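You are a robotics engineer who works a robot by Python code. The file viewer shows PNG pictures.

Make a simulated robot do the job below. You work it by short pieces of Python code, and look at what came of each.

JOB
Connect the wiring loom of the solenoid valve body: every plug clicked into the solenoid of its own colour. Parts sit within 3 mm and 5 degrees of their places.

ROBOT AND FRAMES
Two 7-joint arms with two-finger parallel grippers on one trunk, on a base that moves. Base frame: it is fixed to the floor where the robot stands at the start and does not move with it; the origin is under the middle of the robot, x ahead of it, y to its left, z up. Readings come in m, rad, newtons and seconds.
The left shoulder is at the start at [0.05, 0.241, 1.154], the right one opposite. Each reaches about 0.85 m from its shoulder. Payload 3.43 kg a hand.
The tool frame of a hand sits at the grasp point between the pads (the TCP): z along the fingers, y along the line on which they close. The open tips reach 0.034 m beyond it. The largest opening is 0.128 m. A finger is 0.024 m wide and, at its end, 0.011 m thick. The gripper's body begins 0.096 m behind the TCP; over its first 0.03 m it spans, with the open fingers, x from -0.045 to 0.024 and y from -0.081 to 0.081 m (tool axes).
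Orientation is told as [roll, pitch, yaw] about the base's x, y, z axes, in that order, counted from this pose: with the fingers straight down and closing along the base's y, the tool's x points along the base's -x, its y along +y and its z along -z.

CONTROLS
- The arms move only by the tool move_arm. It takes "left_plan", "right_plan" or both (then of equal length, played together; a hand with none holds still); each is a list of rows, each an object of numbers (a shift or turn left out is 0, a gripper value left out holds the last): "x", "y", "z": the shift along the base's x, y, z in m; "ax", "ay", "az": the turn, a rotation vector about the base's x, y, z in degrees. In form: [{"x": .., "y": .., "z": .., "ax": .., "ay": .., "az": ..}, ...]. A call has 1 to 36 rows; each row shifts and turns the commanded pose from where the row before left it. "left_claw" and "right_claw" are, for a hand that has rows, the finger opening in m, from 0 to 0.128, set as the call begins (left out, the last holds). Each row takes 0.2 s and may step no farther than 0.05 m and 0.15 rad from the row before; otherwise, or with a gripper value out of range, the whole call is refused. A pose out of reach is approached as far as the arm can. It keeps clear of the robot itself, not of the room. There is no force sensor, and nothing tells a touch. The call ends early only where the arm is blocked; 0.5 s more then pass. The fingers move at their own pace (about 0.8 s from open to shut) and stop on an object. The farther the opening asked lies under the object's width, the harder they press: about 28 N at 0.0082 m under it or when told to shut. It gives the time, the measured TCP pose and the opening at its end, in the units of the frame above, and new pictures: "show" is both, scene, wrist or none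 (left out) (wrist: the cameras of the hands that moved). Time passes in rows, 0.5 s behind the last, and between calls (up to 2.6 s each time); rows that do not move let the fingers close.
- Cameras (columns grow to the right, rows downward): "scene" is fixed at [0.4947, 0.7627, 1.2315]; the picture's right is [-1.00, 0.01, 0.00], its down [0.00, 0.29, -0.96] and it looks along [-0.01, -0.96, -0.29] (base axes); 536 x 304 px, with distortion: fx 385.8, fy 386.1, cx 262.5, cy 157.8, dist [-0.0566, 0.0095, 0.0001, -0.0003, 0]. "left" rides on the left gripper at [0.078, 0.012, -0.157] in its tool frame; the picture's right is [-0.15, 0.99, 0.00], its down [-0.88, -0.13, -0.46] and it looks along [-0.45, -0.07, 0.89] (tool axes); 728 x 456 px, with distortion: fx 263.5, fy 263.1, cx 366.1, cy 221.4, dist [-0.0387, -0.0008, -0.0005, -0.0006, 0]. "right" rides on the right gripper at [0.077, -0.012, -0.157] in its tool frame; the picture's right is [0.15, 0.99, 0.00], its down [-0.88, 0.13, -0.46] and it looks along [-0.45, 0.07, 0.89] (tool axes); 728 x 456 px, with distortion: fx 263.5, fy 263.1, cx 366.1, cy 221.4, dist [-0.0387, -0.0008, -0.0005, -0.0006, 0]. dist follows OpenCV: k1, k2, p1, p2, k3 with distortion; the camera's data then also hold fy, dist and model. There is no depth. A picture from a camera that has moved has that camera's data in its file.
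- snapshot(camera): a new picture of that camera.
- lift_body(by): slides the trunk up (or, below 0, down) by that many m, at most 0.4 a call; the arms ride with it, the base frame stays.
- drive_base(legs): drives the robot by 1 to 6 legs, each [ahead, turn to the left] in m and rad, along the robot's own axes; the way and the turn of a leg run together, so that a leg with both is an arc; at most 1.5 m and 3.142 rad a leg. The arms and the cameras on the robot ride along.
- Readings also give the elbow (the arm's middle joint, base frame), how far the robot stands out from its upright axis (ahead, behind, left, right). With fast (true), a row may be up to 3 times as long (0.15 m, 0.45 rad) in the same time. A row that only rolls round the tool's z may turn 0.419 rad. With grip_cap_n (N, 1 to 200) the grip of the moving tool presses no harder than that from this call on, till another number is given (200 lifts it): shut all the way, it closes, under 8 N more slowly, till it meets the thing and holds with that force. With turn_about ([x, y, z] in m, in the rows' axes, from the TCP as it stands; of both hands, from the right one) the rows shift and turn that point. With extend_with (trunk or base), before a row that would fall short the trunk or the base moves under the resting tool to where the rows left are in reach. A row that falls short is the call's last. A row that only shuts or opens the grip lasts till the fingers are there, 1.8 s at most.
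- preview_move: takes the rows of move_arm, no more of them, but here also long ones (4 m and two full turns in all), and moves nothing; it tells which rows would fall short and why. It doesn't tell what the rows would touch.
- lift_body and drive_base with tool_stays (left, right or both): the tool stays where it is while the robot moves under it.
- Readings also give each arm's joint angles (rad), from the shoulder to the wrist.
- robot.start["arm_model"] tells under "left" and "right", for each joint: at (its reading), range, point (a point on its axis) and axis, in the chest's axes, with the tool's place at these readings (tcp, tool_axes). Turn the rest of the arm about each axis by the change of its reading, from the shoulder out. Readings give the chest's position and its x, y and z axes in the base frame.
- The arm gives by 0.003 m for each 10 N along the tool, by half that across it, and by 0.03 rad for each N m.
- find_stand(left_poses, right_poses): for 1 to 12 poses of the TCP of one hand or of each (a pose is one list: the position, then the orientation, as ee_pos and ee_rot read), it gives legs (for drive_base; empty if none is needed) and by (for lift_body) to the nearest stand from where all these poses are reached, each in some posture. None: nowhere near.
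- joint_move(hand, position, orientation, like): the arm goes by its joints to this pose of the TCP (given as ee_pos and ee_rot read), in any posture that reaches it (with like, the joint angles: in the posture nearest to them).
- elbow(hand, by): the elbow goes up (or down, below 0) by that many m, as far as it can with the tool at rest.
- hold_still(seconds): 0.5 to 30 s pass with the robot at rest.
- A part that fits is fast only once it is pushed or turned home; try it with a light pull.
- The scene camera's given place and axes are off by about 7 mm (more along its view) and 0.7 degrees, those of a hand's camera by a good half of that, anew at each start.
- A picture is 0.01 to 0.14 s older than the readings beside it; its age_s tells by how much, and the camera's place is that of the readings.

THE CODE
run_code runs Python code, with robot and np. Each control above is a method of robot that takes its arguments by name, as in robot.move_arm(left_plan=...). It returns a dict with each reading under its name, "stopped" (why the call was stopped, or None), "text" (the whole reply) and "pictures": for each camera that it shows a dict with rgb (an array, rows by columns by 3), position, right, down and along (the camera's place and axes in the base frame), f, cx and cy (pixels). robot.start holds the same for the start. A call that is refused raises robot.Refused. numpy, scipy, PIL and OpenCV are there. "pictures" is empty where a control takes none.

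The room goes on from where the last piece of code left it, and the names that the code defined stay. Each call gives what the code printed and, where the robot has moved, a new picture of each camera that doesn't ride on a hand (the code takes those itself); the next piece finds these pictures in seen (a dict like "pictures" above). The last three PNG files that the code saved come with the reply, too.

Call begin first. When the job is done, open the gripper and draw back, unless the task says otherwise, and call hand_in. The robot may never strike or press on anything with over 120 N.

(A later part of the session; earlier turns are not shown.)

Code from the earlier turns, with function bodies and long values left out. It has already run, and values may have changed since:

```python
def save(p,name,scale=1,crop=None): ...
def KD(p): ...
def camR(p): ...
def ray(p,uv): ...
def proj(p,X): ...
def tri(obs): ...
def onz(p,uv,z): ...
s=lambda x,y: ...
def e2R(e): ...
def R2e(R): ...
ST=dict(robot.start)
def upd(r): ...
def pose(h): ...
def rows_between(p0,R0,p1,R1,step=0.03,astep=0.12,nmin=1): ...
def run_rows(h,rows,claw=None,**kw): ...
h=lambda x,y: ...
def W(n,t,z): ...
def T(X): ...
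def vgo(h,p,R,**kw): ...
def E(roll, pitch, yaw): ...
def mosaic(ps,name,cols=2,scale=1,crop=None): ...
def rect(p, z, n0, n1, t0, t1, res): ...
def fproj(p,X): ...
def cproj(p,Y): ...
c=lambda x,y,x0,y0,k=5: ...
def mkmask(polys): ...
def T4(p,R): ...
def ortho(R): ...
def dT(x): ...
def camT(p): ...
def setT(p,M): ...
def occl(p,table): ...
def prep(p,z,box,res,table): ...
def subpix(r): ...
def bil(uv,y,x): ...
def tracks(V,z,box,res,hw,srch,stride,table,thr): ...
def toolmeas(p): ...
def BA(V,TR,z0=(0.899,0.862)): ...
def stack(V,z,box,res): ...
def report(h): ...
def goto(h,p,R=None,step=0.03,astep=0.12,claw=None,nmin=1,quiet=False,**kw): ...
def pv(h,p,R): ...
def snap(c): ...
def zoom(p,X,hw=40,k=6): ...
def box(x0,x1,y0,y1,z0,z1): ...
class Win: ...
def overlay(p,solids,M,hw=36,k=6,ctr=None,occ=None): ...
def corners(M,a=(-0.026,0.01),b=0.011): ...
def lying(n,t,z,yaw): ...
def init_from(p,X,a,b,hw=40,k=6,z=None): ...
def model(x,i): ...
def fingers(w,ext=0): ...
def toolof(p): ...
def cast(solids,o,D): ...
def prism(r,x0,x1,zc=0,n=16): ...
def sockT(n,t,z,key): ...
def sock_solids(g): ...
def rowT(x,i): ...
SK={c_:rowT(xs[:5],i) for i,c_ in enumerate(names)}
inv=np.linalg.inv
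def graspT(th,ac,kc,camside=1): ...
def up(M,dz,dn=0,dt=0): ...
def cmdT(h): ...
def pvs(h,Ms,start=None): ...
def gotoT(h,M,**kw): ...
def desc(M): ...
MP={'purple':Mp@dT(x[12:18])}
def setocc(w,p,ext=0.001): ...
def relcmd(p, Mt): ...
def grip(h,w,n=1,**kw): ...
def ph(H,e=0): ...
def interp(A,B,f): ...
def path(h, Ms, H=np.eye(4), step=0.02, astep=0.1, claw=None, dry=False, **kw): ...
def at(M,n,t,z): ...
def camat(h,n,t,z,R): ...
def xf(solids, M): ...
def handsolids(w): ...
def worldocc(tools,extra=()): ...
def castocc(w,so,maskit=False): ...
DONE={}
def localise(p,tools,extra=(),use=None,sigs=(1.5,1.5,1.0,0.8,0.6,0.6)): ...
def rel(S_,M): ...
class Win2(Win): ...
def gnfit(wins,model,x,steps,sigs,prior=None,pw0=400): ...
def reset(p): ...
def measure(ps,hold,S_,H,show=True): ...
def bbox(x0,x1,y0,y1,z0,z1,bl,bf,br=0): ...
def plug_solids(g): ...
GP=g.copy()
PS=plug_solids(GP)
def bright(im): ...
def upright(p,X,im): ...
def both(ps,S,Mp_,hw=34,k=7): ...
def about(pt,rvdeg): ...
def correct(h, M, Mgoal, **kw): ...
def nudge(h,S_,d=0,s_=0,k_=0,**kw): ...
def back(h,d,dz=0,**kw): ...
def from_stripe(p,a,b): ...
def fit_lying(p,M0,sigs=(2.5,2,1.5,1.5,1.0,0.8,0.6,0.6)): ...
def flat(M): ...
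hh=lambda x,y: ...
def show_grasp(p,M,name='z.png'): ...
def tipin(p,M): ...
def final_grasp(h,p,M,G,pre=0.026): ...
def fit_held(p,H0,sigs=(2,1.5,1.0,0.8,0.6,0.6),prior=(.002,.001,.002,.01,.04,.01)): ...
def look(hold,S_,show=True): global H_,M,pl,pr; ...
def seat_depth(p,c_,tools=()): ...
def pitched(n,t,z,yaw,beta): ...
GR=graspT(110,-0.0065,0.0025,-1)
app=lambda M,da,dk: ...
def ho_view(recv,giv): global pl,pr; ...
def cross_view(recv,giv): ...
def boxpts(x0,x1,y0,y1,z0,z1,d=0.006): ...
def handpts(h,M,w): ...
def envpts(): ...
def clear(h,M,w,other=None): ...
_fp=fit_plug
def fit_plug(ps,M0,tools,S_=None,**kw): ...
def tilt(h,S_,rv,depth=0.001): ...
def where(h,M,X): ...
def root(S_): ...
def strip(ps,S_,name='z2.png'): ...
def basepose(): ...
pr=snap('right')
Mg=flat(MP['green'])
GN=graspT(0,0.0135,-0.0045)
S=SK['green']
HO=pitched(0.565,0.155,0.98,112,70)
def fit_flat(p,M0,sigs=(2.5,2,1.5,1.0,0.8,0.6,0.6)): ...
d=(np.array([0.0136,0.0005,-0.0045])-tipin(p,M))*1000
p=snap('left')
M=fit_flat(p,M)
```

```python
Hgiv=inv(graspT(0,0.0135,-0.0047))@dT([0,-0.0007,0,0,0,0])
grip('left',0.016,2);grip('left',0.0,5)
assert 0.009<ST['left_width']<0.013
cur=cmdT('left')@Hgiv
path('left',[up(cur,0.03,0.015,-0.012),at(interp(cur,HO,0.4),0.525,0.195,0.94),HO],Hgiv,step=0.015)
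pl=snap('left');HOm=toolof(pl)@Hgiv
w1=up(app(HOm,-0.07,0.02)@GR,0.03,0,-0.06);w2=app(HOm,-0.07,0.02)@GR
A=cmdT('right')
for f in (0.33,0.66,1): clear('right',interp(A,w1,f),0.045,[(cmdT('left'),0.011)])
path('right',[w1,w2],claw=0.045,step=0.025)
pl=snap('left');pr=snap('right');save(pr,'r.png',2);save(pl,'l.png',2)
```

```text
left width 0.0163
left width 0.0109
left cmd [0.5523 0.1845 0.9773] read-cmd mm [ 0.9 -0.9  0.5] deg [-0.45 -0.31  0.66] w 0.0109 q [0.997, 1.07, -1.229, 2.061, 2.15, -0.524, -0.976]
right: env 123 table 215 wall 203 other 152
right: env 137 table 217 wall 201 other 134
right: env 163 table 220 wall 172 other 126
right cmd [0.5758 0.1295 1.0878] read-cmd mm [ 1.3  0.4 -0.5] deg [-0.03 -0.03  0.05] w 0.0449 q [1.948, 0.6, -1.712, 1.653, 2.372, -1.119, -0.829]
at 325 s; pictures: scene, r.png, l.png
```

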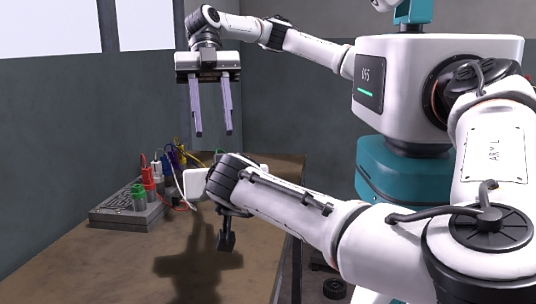

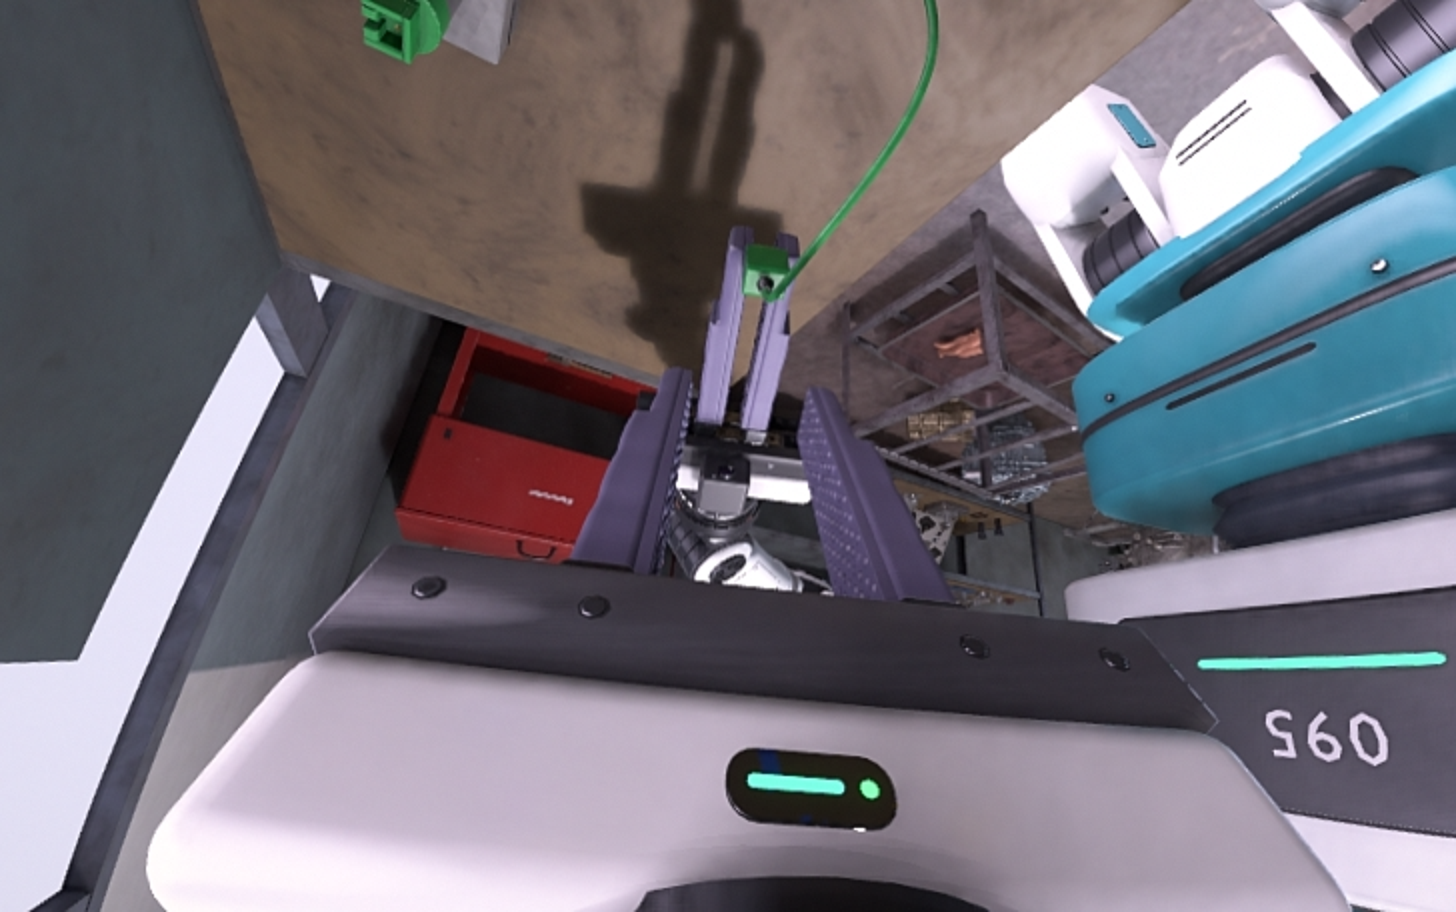

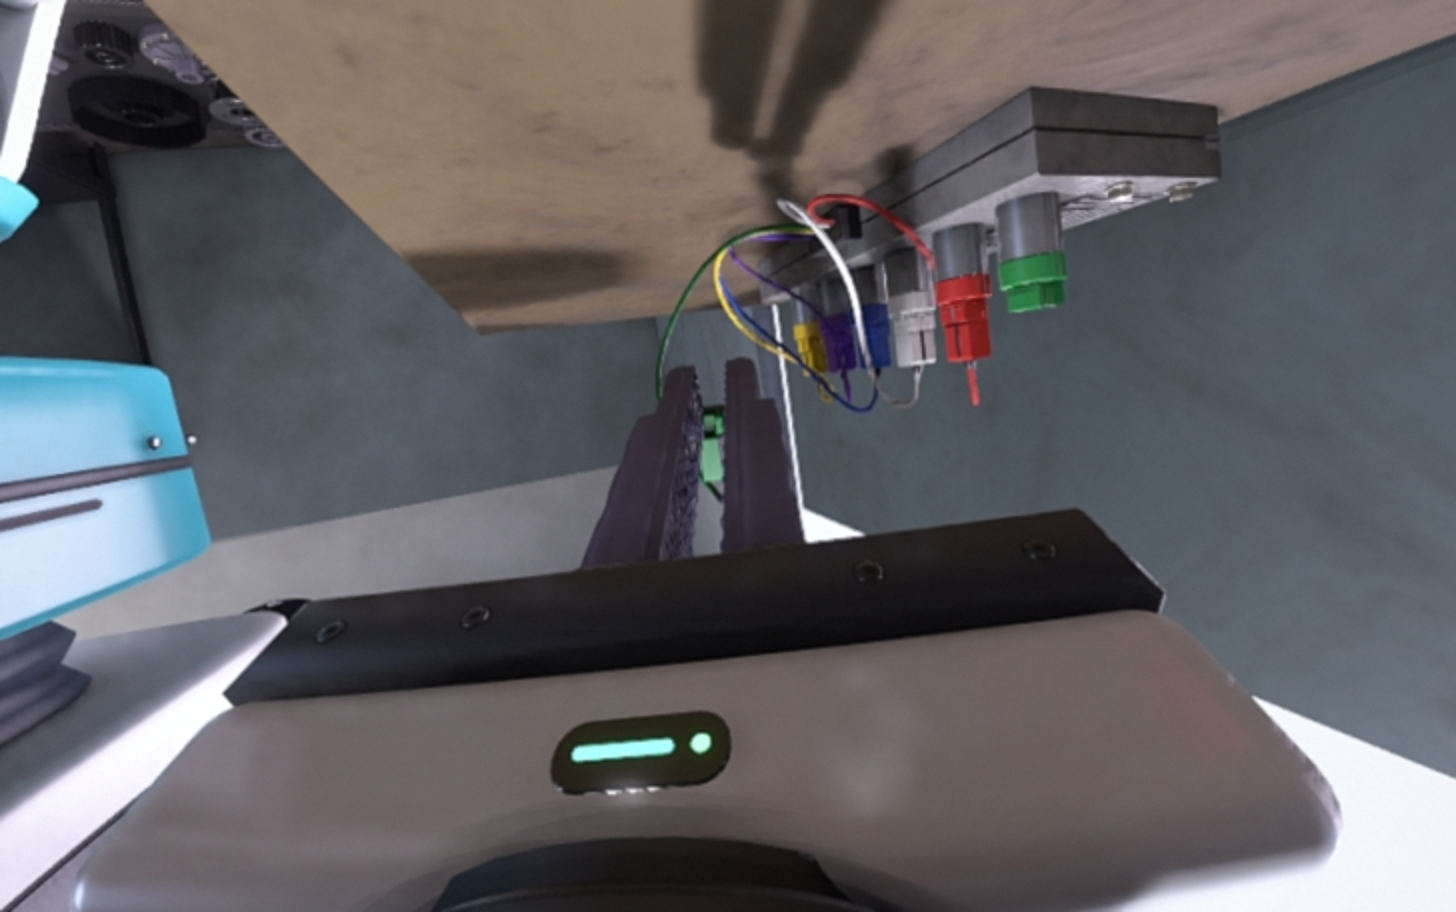

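```python
print('elbow',T(np.array(ST['left_elbow'])))
HOm=toolof(pl)@Hgiv
path('right',[relcmd(pr,app(HOm,-0.025,0.014)@GR)],claw=0.042,step=0.012)
p,M=ho_view('right','left');print('kinematic',tipin(p,toolof(pl)@Hgiv)*1000)
```

```text
elbow [0.2331 0.5833 1.0728]
right cmd [0.5701 0.1377 1.0435] read-cmd mm [2.8 1.4 0.5] deg [-0.1   0.04  0.12] w 0.0419 q [1.883, 0.592, -1.756, 1.703, 2.314, -1.018, -0.834]
[-3.45 -0.45 -2.13] [ 1.4 -1.3 -1.9] 5.907891273498535 tip in plug [-27.7008  -1.576   20.2641]
kinematic [-31.661   -1.5772  17.4471]
at 326 s; pictures: scene, z.png
```

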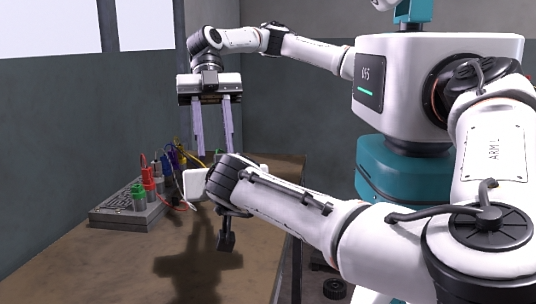

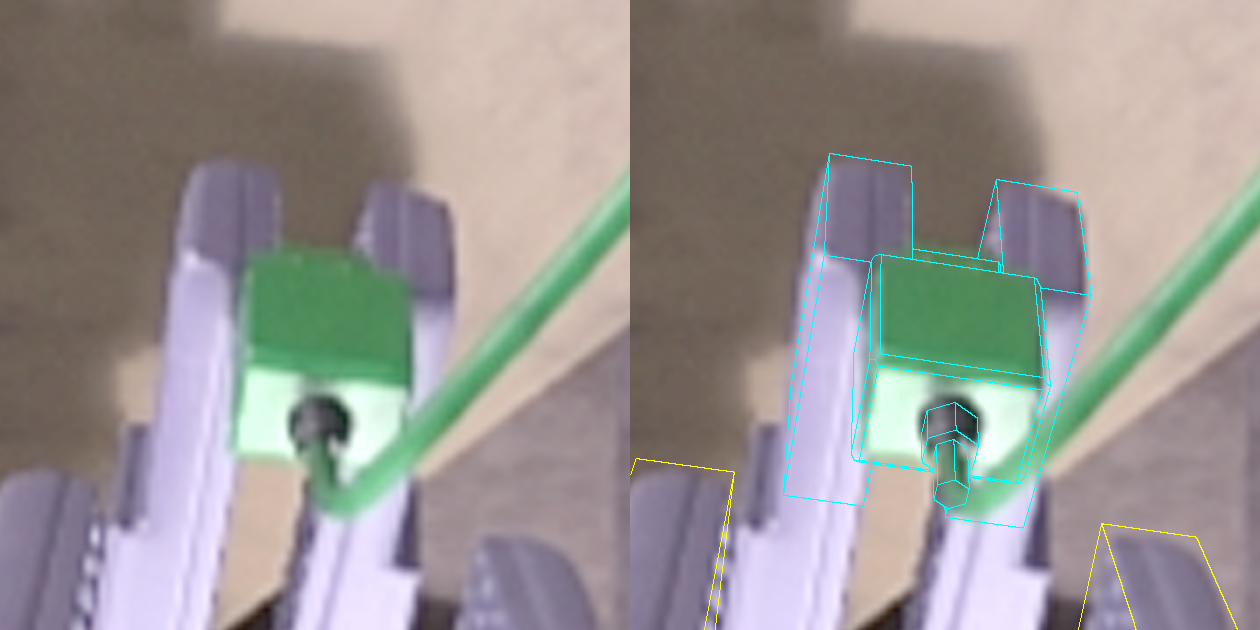

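```python
nudge('right',toolof(pl)@Hgiv,22.7,1.4,-13.5,step=0.005)
p,M=ho_view('right','left');print('kinematic',tipin(p,toolof(pl)@Hgiv)*1000)
cross_view('right','left')
```

```text
right cmd [0.5708 0.1324 1.0176] read-cmd mm [0.2 0.6 0.9] deg [-0.12 -0.07 -0.01] w 0.0419 q [1.834, 0.614, -1.772, 1.731, 2.274, -0.983, -0.85]
[-3.93  0.24 -2.73] [ 1.5 -1.9 -1.7] 6.141434192657471 tip in plug [-5.2126  1.7861  6.5274]
kinematic [-9.3076  2.0227  3.67  ]
mm per zoom px 0.13786641779123074
at 328 s; pictures: scene, z.png, z2.png
```

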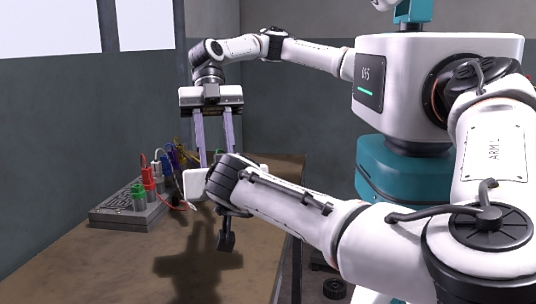

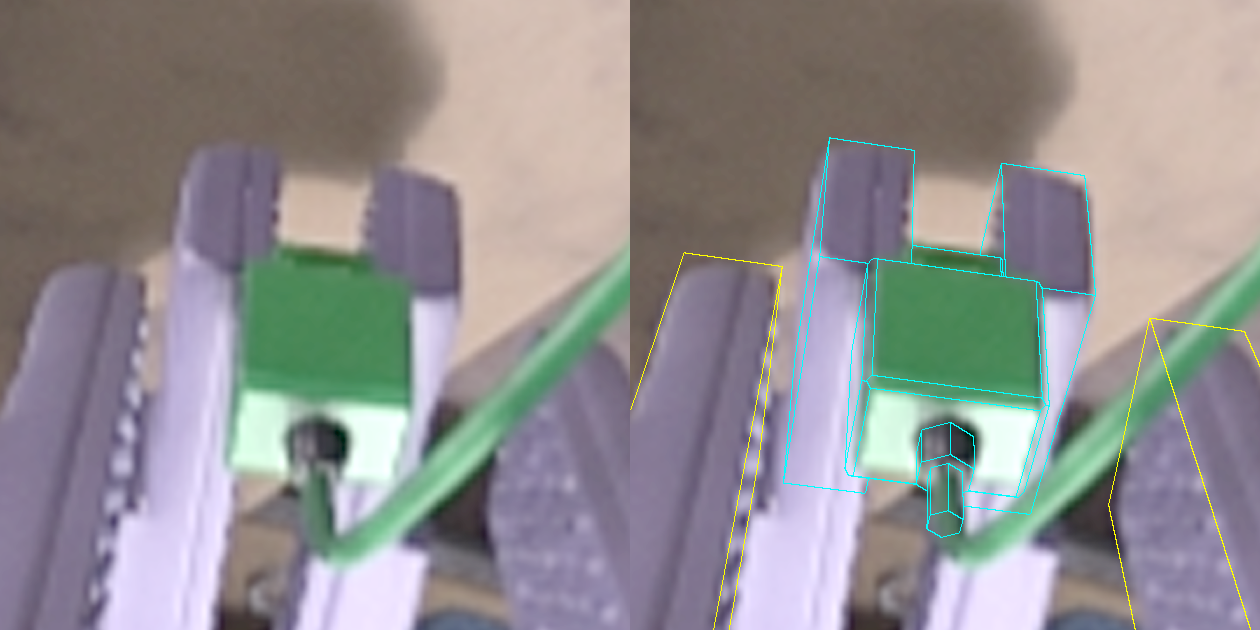

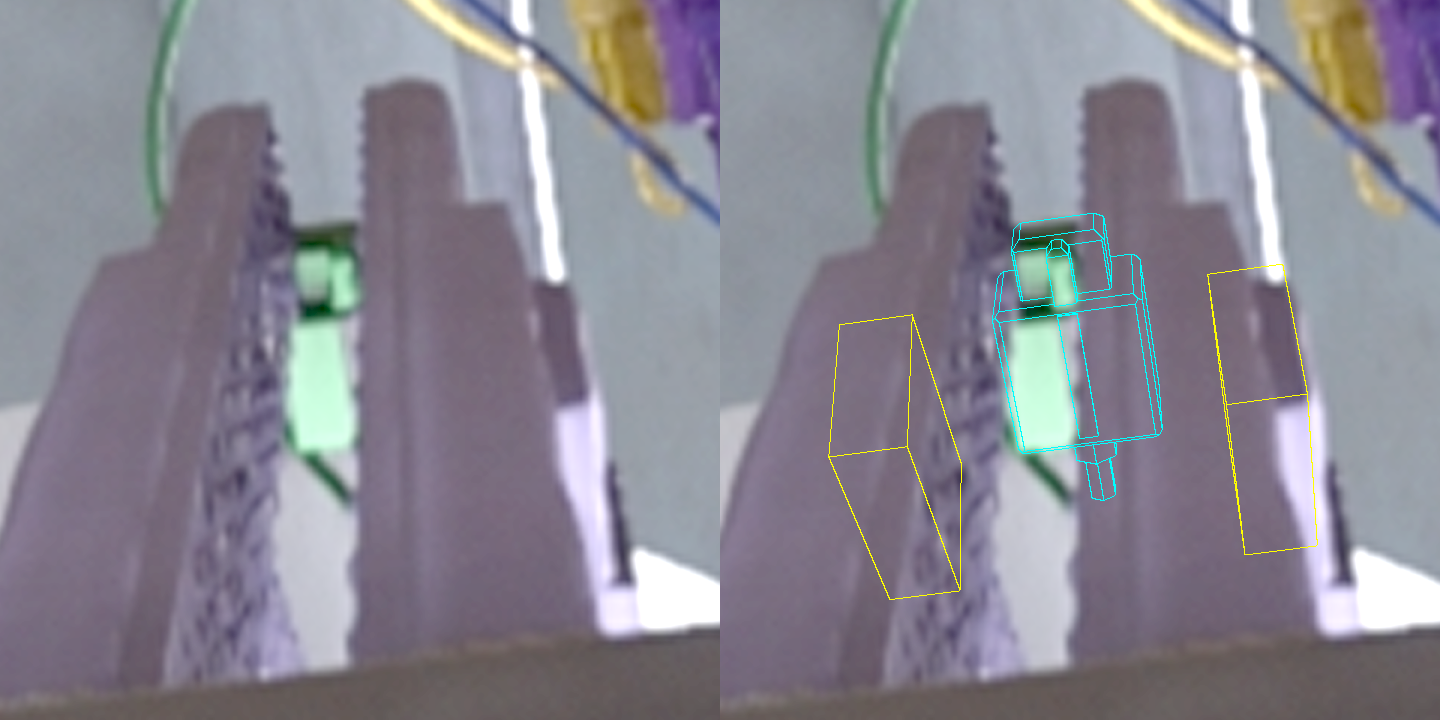

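```python
nudge('right',toolof(pl)@Hgiv,3,-2,-0.3,step=0.002)
grip('right',0.026,2);grip('right',0.0,5)
assert 0.016<ST['right_width']<0.021
grip('left',0.03,3)
cur=cmdT('left');Mq=cur@Hgiv
path('left',[T4(cur[:3,3]+Mq[:3,:3]@[0.006,0,0.012],cur[:3,:3]),T4(cur[:3,3]+Mq[:3,:3]@[0.0,0,0.08],cur[:3,:3])],step=0.012)
pl=snap('left');pr=snap('right')
Hg=fit_held(pr,inv(graspT(110,-0.007,0.0025,-1)),prior=(.002,.001,.001,.01,.04,.01));show_grasp(pr,toolof(pr)@Hg);save(pl,'l.png',2)
```

```text
right cmd [0.5724 0.1339 1.0147] read-cmd mm [1.3 0.5 0.5] deg [-0.12 -0.07 -0.01] w 0.0419 q [1.84, 0.606, -1.789, 1.724, 2.285, -0.97, -0.862]
right width 0.0257
right width 0.0181
left width 0.0297
left cmd [0.5241 0.2542 1.0047] read-cmd mm [ 1.3  0.  -0.3] deg [-0.19 -0.18  0.32] w 0.0297 q [0.915, 1.29, -1.073, 2.075, 2.421, -0.693, -1.196]
held: tip in plug [-7.9  -0.61  2.78] theta 110.0 tool y in plug [-0.0116  0.9999  0.0022] e 6.6
at 334 s; pictures: scene, z.png, l.png
```

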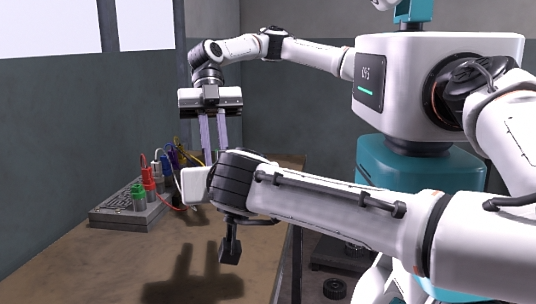

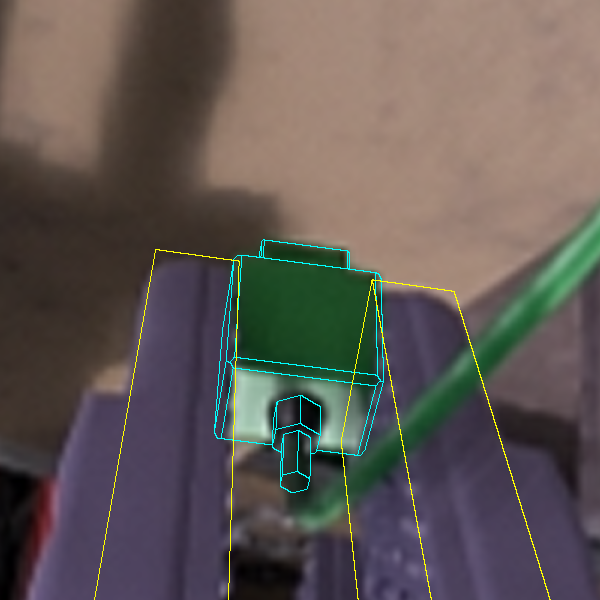

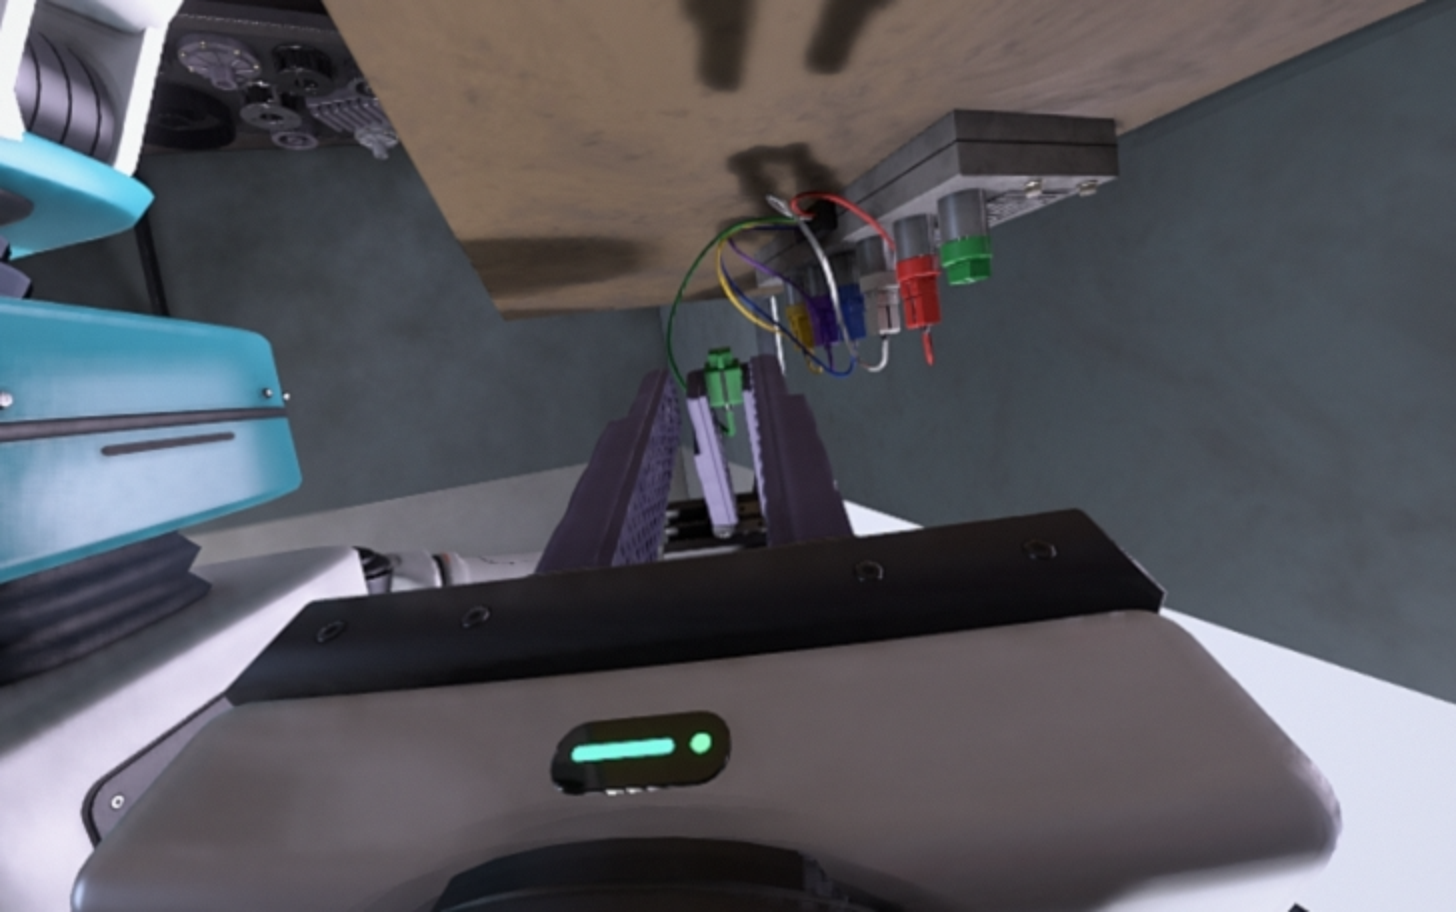

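```python
path('left',[up(cmdT('left'),0.05,0.05,0.09)],step=0.025)
cur=cmdT('right')@Hg
way=[at(interp(cur,S,0.5),0.60,0.15,0.985),at(S,0.66,0.155,0.988)]
for w_ in way: clear('right',w_@inv(Hg),0.02,[(cmdT('left'),0.03)])
path('right',way,Hg,step=0.015)
oth=[(up(S,dz,dn,dt)@inv(Hg),0.03) for dz,dn,dt in((0,0,0),(0.04,0,0),(0.037,-0.078,0),(0.08,-0.03,0))]
Mv=camat('left',0.71,0.44,0.99,E(0,-72,-72));clear('left',Mv,0,oth);print(where('left',Mv,S[:3,3]))
pl=snap('left');pr=snap('right');save(pr,'r.png',2);save(pl,'l.png',2)
```

```text
left cmd [0.5741 0.3442 1.0547] read-cmd mm [ 2.3 -1.2 -0.1] deg [-0.23 -0.09  0.05] w 0.0297 q [1.026, 1.225, -0.958, 1.71, 2.503, -1.051, -1.218]
right: env 107 table 121 wall 205 other 143
right: env 58 table 128 wall 201 other 88
right cmd [0.6512 0.154  1.0279] read-cmd mm [ 0.9  0.5 -0.4] deg [-0.13 -0.33  0.24] w 0.0177 q [2.327, -0.03, -2.236, 1.491, 2.1, -1.051, 1.407]
left: env 77 table 94 wall 70 other 38 other 43 other 82 other 61
(array([312., 148.]), 0.286)
at 340 s; pictures: scene, r.png, l.png
```

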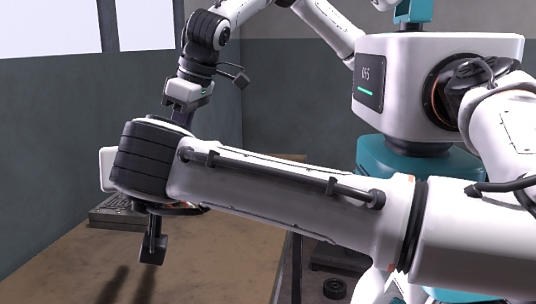

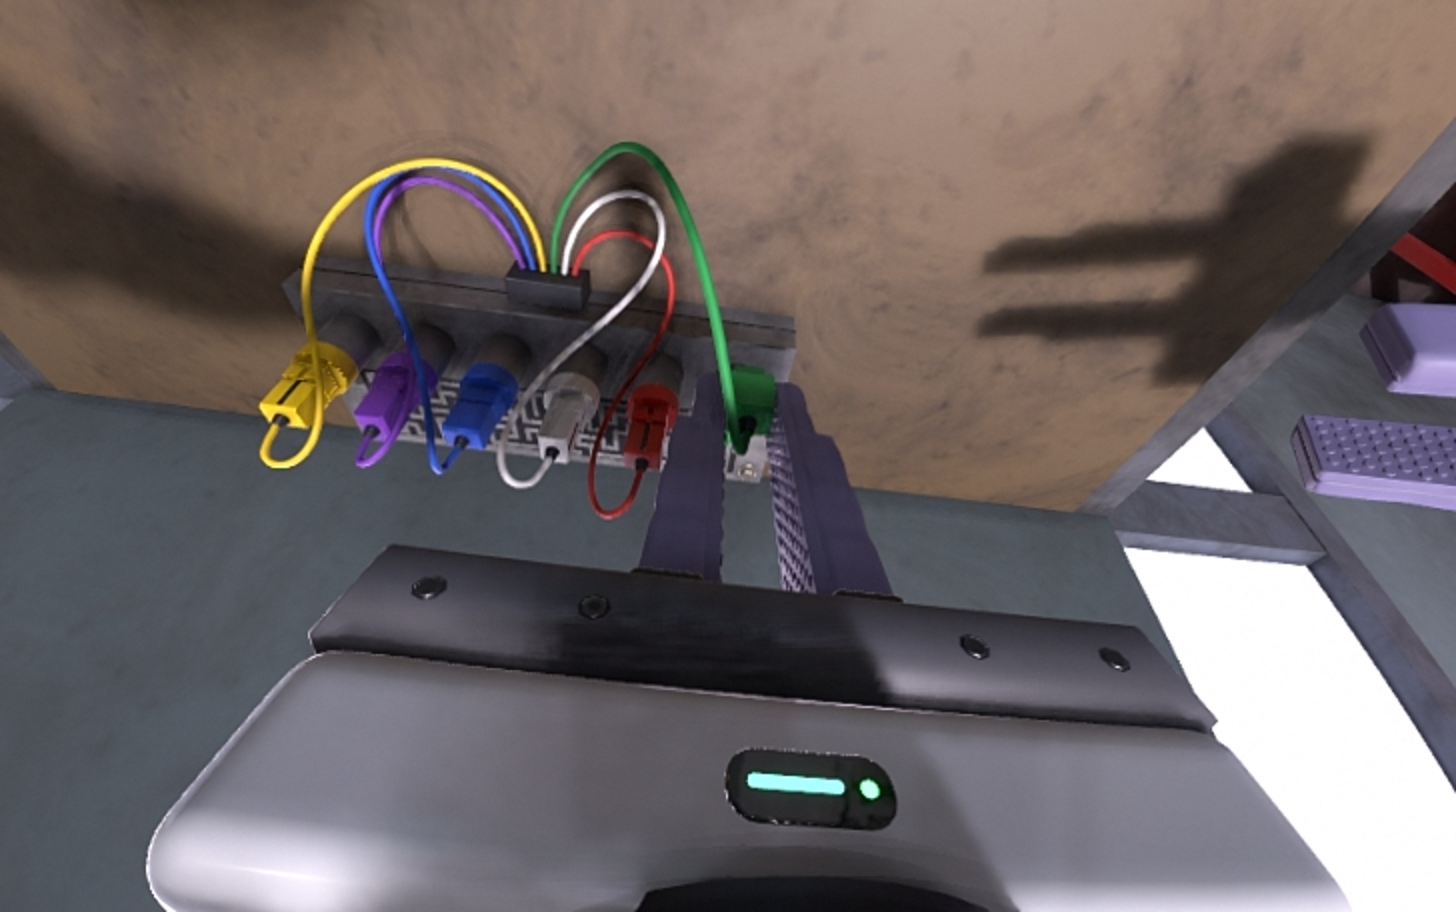

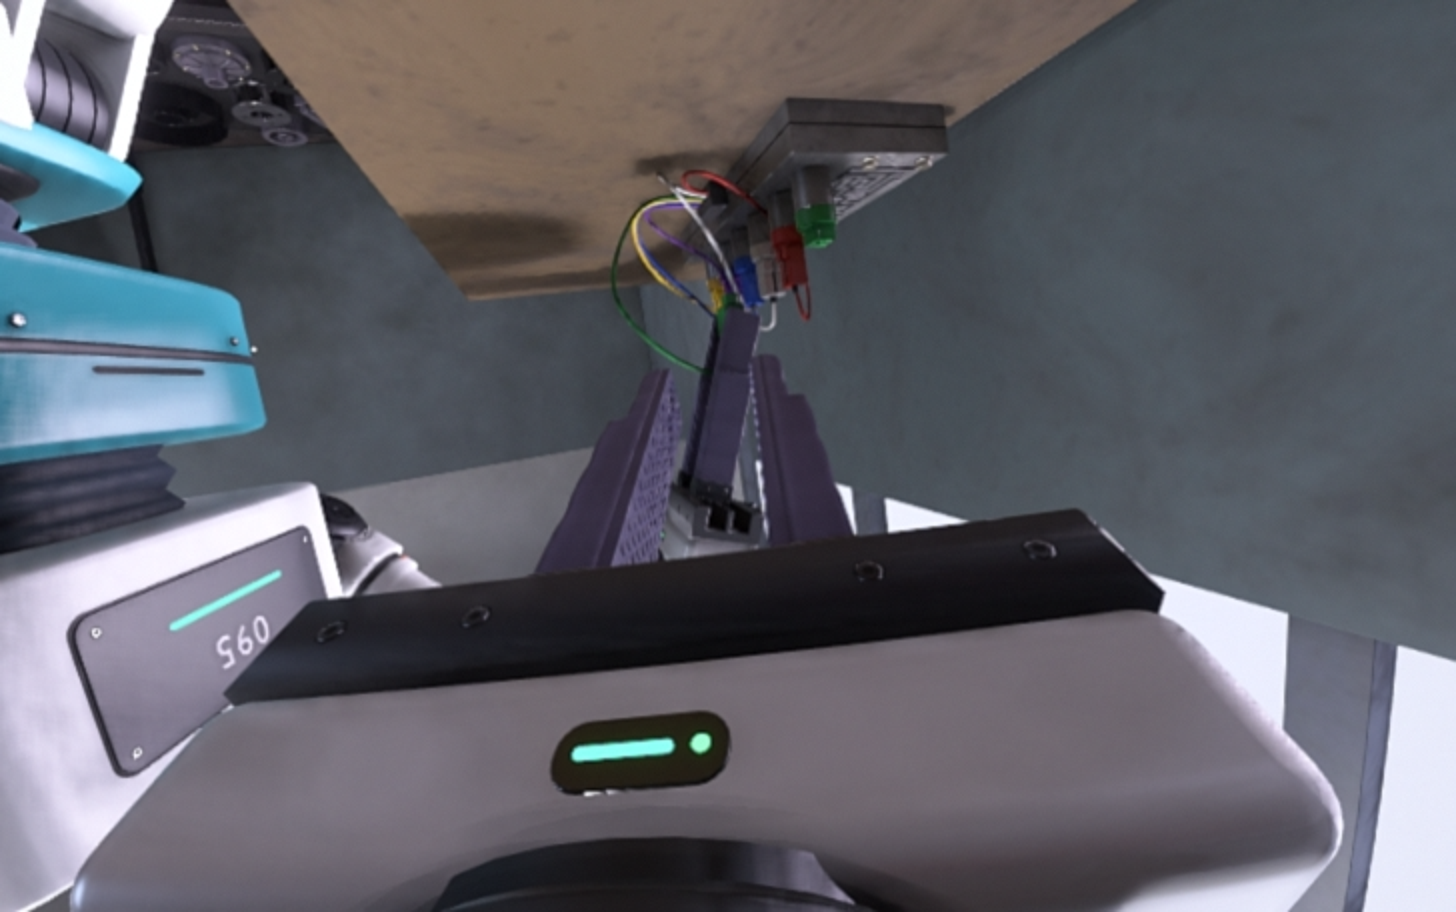

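```python
Mv=camat('left',0.71,0.43,0.985,E(0,-72,-70));clear('left',Mv,0,oth)
path('left',[Mv],claw=0.0,step=0.025)
path('right',[up(S,0.032,-0.02),up(S,0.027),up(S,0.015)],Hg,step=0.008)
PRI=(.002,.001,.002,.006,.03,.006)
look('right',S);save(pr,'r.png',3,(200,60,520,300));save(pl,'l.png',3,(200,40,520,280))
```

```text
left: env 68 table 89 wall 67 other 33 other 36 other 75 other 62
left cmd [0.7539 0.2565 1.0062] read-cmd mm [ 1.6 -1.3  1.5] deg [-0.19 -0.05  0.27] w 0.0 q [1.237, 0.531, -1.108, 0.932, 2.37, -1.133, -1.36]
right cmd [0.7272 0.1571 1.0055] read-cmd mm [-0.1  0.8 -0.1] deg [-0.13 -0.27  0.29] w 0.0177 q [2.087, -0.017, -2.169, 1.182, 1.963, -1.148, 1.239]
left loc 1 [ 0.13 -1.44 -0.69] [-0.03  0.01 -0.  ] 4.5
right loc 6 [-0.13  0.46 -0.66] [ 0.03 -0.03  0.16] 6.0
plug fit [3.48 0.01 2.57] [ 0.13 -2.16  0.11] 8.1
nose tip in socket frame mm (depth,side,key): [-3.29  0.6   4.03]  root [-11.57   0.61   3.68]  rot deg (about a,s,k) [ 0.   -2.42 -0.05]
held: tip in plug [-11.37  -0.6    0.65] theta 107.8 tool y in plug [-0.0097  1.      0.0004] e 0
at 345 s; pictures: scene, z.png, r.png, l.png
```

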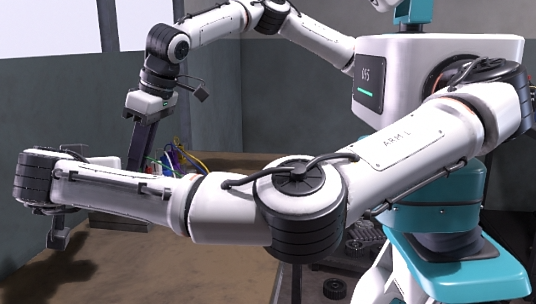

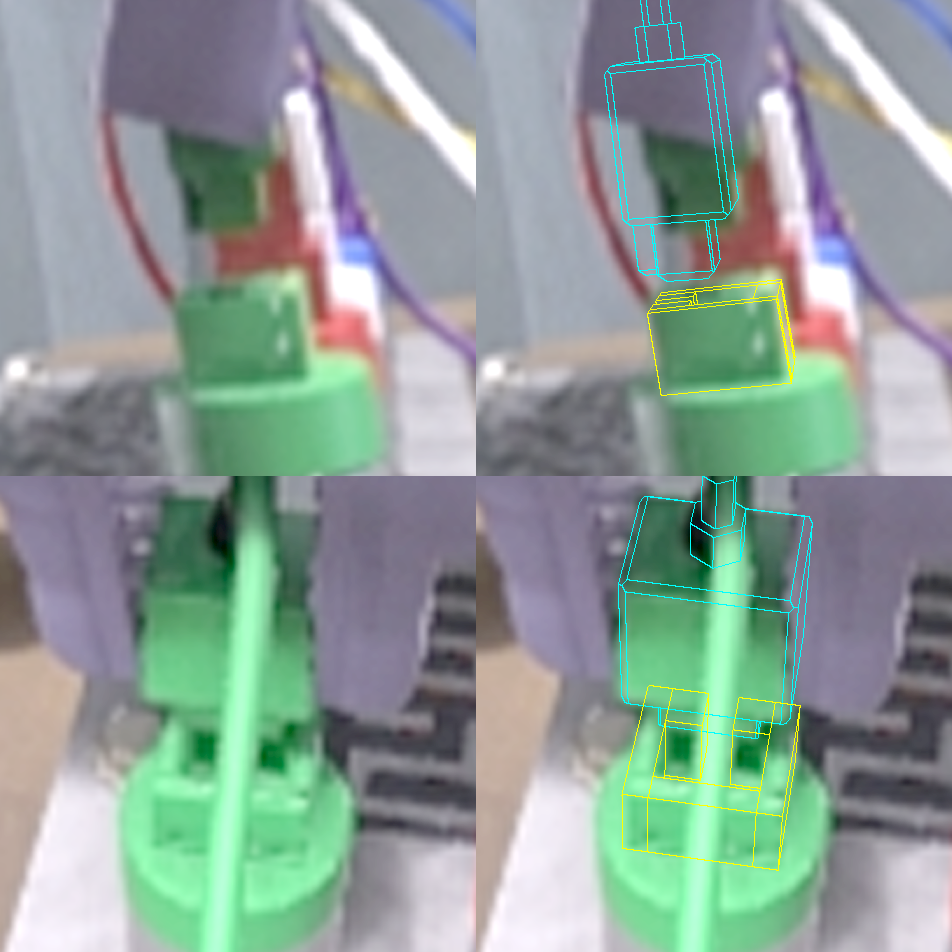

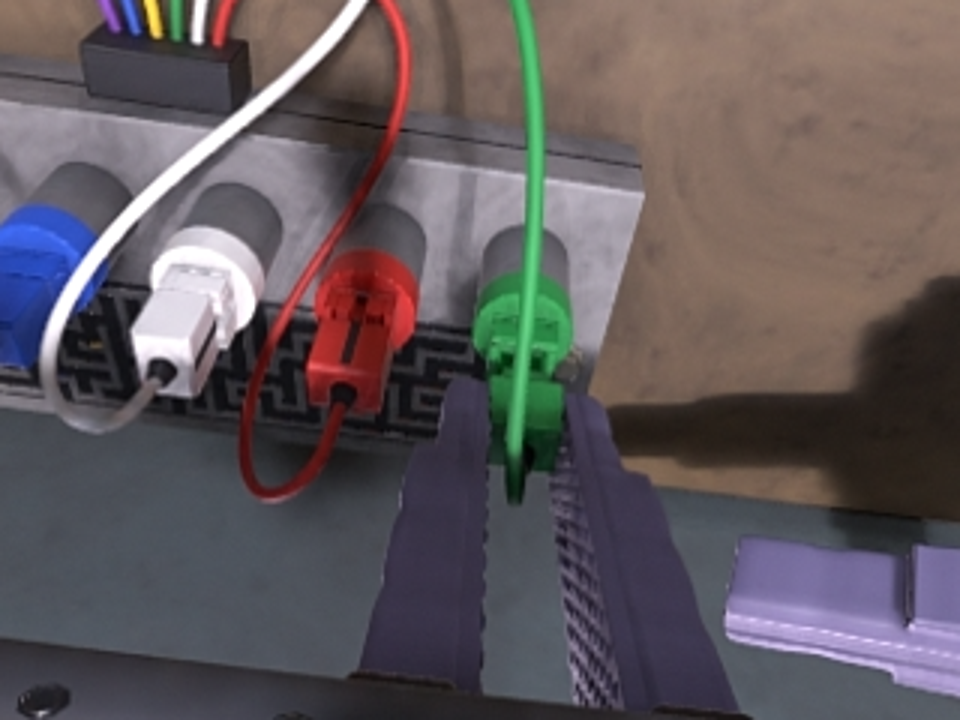

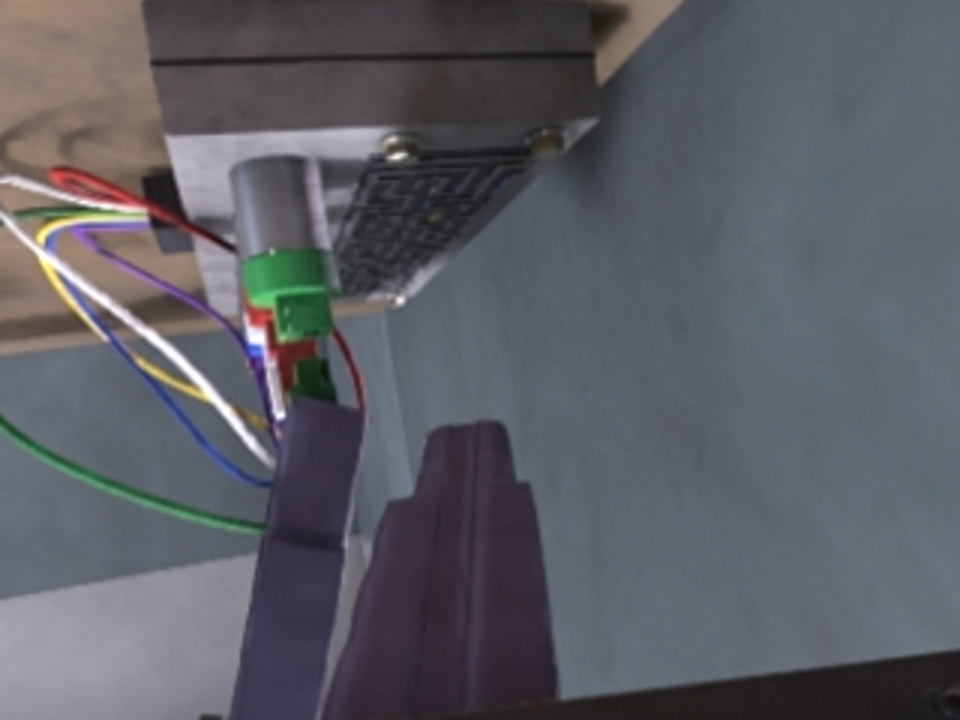

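```python
def fit_plug(ps,M0,tools,S_=None,**kw):
    return _fp(ps,M0,tools,S_,**{'prior':PRI,'sigs':SIG,**kw})
SIG=(1.0,1.0,0.8,0.6,0.6);PRI=(.001,.0005,.001,.004,.01,.004)
Hg=inv(graspT(110,-0.0072,0.0035,-1))@dT([0,0.0005,0,0,0,0])
rel(S,toolof(pr)@Hg)
M,H_=measure([pl,pr],'right',S,Hg)
```

```text
nose tip in socket frame mm (depth,side,key): [-7.46  0.66  0.41]  root [-15.74   0.58   0.37]  rot deg (about a,s,k) [ 0.01 -0.22  0.51]
left loc 1 [ 0.13 -1.58 -0.72] [-0.05  0.03  0.  ] 4.5
right loc 6 [-0.07  0.43 -0.77] [ 0.02 -0.01  0.18] 6.0
plug fit [-0.5  -0.18 -0.73] [ 0.05 -0.91  0.11] 7.6
nose tip in socket frame mm (depth,side,key): [-8.1   0.51 -0.19]  root [-16.38   0.42  -0.36]  rot deg (about a,s,k) [ 0.09 -1.16  0.63]
held: tip in plug [-6.63 -0.3   4.33] theta 109.1 tool y in plug [ 0.002   1.     -0.0009] e 0
at 345 s; pictures: z.png
```

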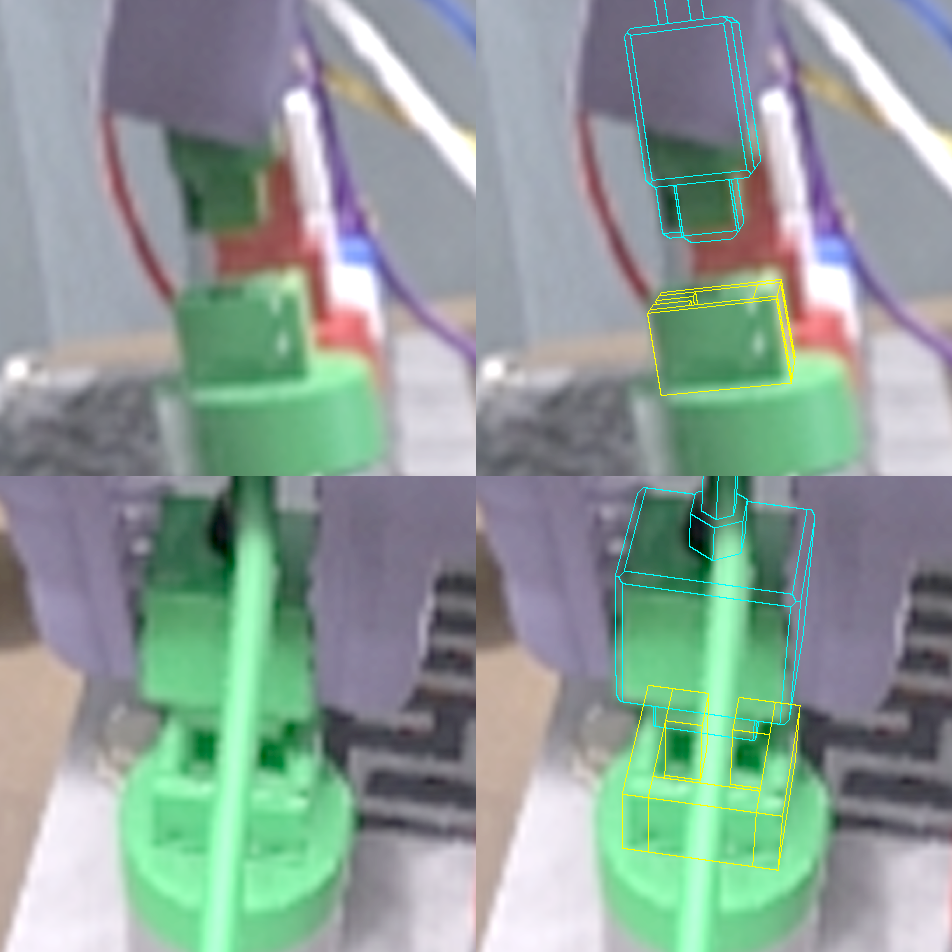

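```python
Hg=H_
correct('right',M,up(S,GP[4]+0.003),step=0.002)
look('right',S)
```

```text
right cmd [0.7284 0.1571 1.0006] read-cmd mm [ 0.3  1.4 -0.4] deg [-0.09  0.18  0.11] w 0.0177 q [2.061, -0.026, -2.164, 1.141, 1.977, -1.175, 1.206]
left loc 1 [-0.06  0.15 -0.36] [ 0.01  0.02 -0.  ] 4.5
right loc 6 [-0.44  1.47 -0.59] [ 0.05 -0.03  0.17] 5.5
plug fit [-0.11  0.36 -0.14] [0.09 0.8  0.11] 7.0
nose tip in socket frame mm (depth,side,key): [-2.72 -0.9  -0.04]  root [-11.    -0.91   0.14]  rot deg (about a,s,k) [0.22 1.26 0.12]
held: tip in plug [-6.58 -0.65  4.39] theta 109.9 tool y in plug [ 0.0039  1.     -0.0024] e 0
at 347 s; pictures: scene, z.png
```

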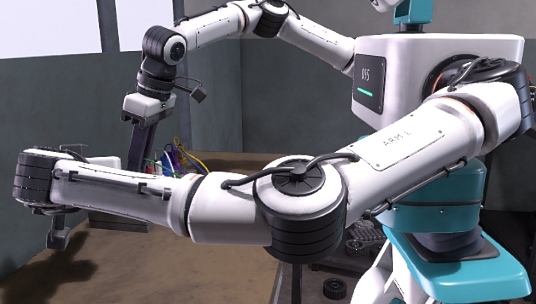

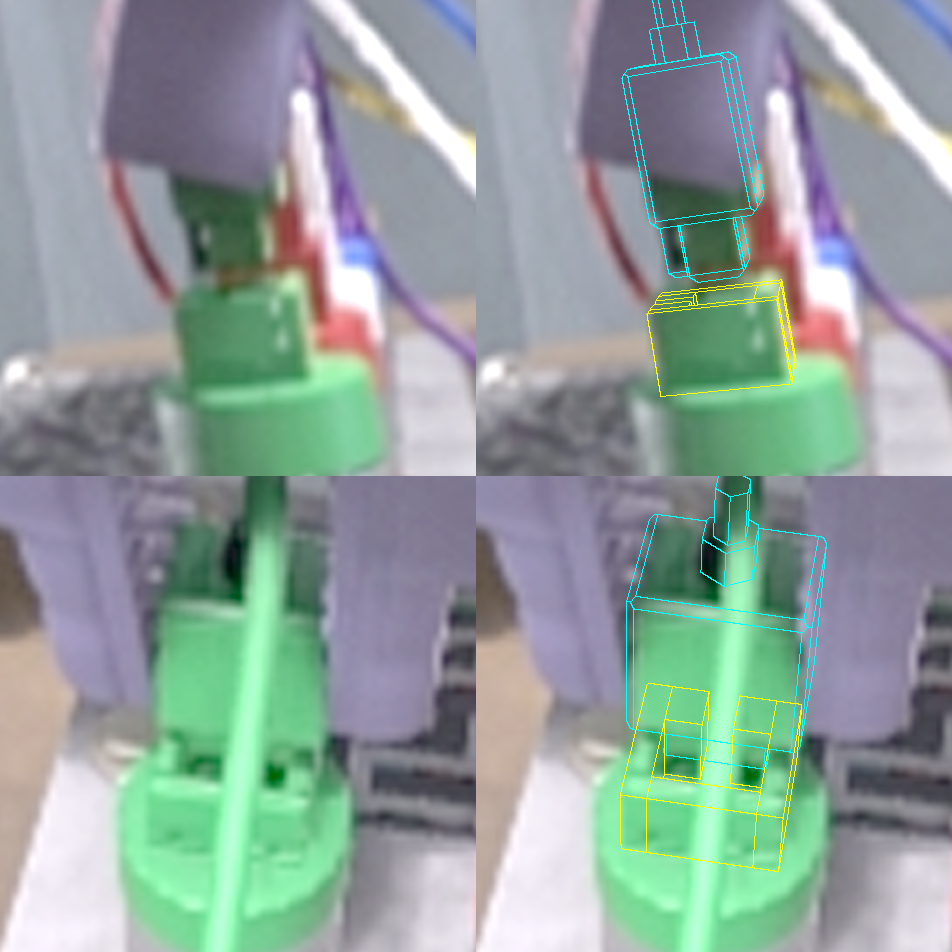

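```python
Hg=H_
nudge('right',S,0.3,0.6,-0.2)
nudge('right',S,6.2,0,0,step=0.0015)
look('right',S)
```

```text
right cmd [0.7281 0.1577 1.0003] read-cmd mm [1.  0.6 0.2] deg [-0.09  0.18  0.11] w 0.0177 q [2.061, -0.028, -2.164, 1.138, 1.977, -1.175, 1.208]
right cmd [0.7281 0.1577 0.9941] read-cmd mm [1.  0.3 1.6] deg [ 0.03 -0.1   0.26] w 0.0177 q [2.054, -0.026, -2.166, 1.143, 1.969, -1.166, 1.213]
left loc 1 [-0.27  1.15 -0.05] [ 0.04 -0.   -0.01] 4.5
right loc 6 [-0.34  0.76 -1.12] [0.05 0.05 0.12] 5.5
plug fit [-0.31  0.15 -0.15] [ 0.06 -0.46  0.04] 6.8
nose tip in socket frame mm (depth,side,key): [0.71 0.45 0.03]  root [-7.57  0.41  0.1 ]  rot deg (about a,s,k) [0.22 0.48 0.27]
held: tip in plug [-6.23 -0.79  4.59] theta 109.4 tool y in plug [ 0.0045  1.     -0.0035] e 0
at 348 s; pictures: scene, z.png
```

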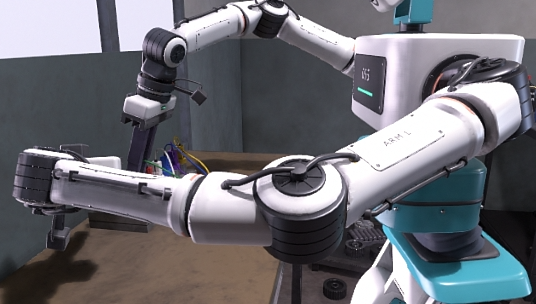

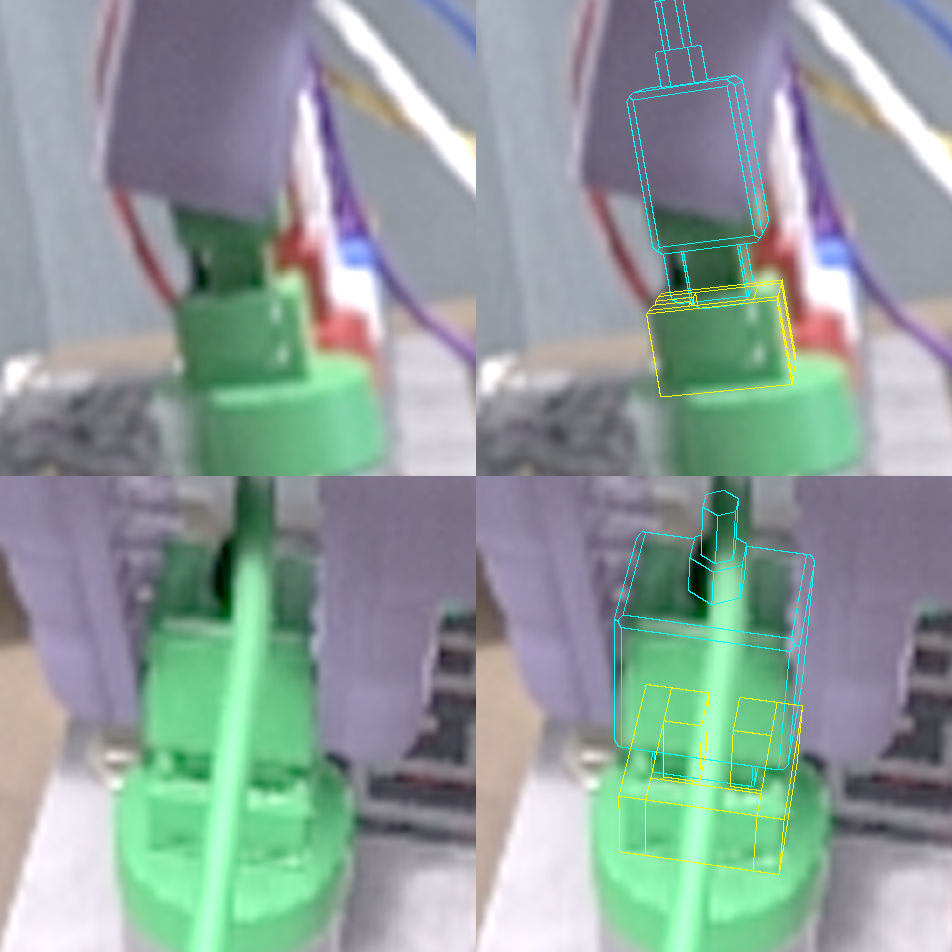

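```python
nudge('right',S,4,-0.3,-0.2);look('right',S,False)
assert root(S)>-7.1
nudge('right',S,4,0,-0.3);look('right',S)
```

```text
right cmd [0.7279 0.1574 0.9901] read-cmd mm [0.8 0.3 5.5] deg [ 0.03 -0.16  0.15] w 0.0177 q [2.053, -0.028, -2.166, 1.145, 1.963, -1.162, 1.218]
left loc 1 [-0.26  0.97 -1.21] [-0.02 -0.01 -0.03] 4.3
right loc 6 [-0.59  0.98 -0.46] [0.13 0.09 0.15] 5.4
plug fit [1.37 0.29 0.03] [0.07 0.47 0.  ] 6.8
nose tip in socket frame mm (depth,side,key): [3.66 0.58 0.11]  root [-4.62  0.56  0.3 ]  rot deg (about a,s,k) [0.32 1.32 0.17]
held: tip in plug [-7.99 -0.93  4.29] theta 110.4 tool y in plug [ 0.004   1.     -0.0037] e 0
right cmd [0.7276 0.1574 0.9861] read-cmd mm [ 0.7 -1.2  7.3] deg [ 0.14 -0.27  0.19] w 0.0177 q [2.051, -0.024, -2.166, 1.152, 1.958, -1.155, 1.223]
left loc 1 [-0.22  0.02 -1.31] [-0.01 -0.01  0.01] 4.3
right loc 6 [-0.16 -0.48 -0.9 ] [ 0.07 -0.06  0.23] 5.3
plug fit [ 1.41  0.28 -0.04] [ 0.03  0.39 -0.02] 7.1
nose tip in socket frame mm (depth,side,key): [4.82 0.54 0.12]  root [-3.46  0.49  0.29]  rot deg (about a,s,k) [0.26 1.19 0.31]
held: tip in plug [-8.02 -0.92  4.38] theta 110.3 tool y in plug [ 0.0035  1.     -0.003 ] e 0
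at 351 s; pictures: scene, z.png
```

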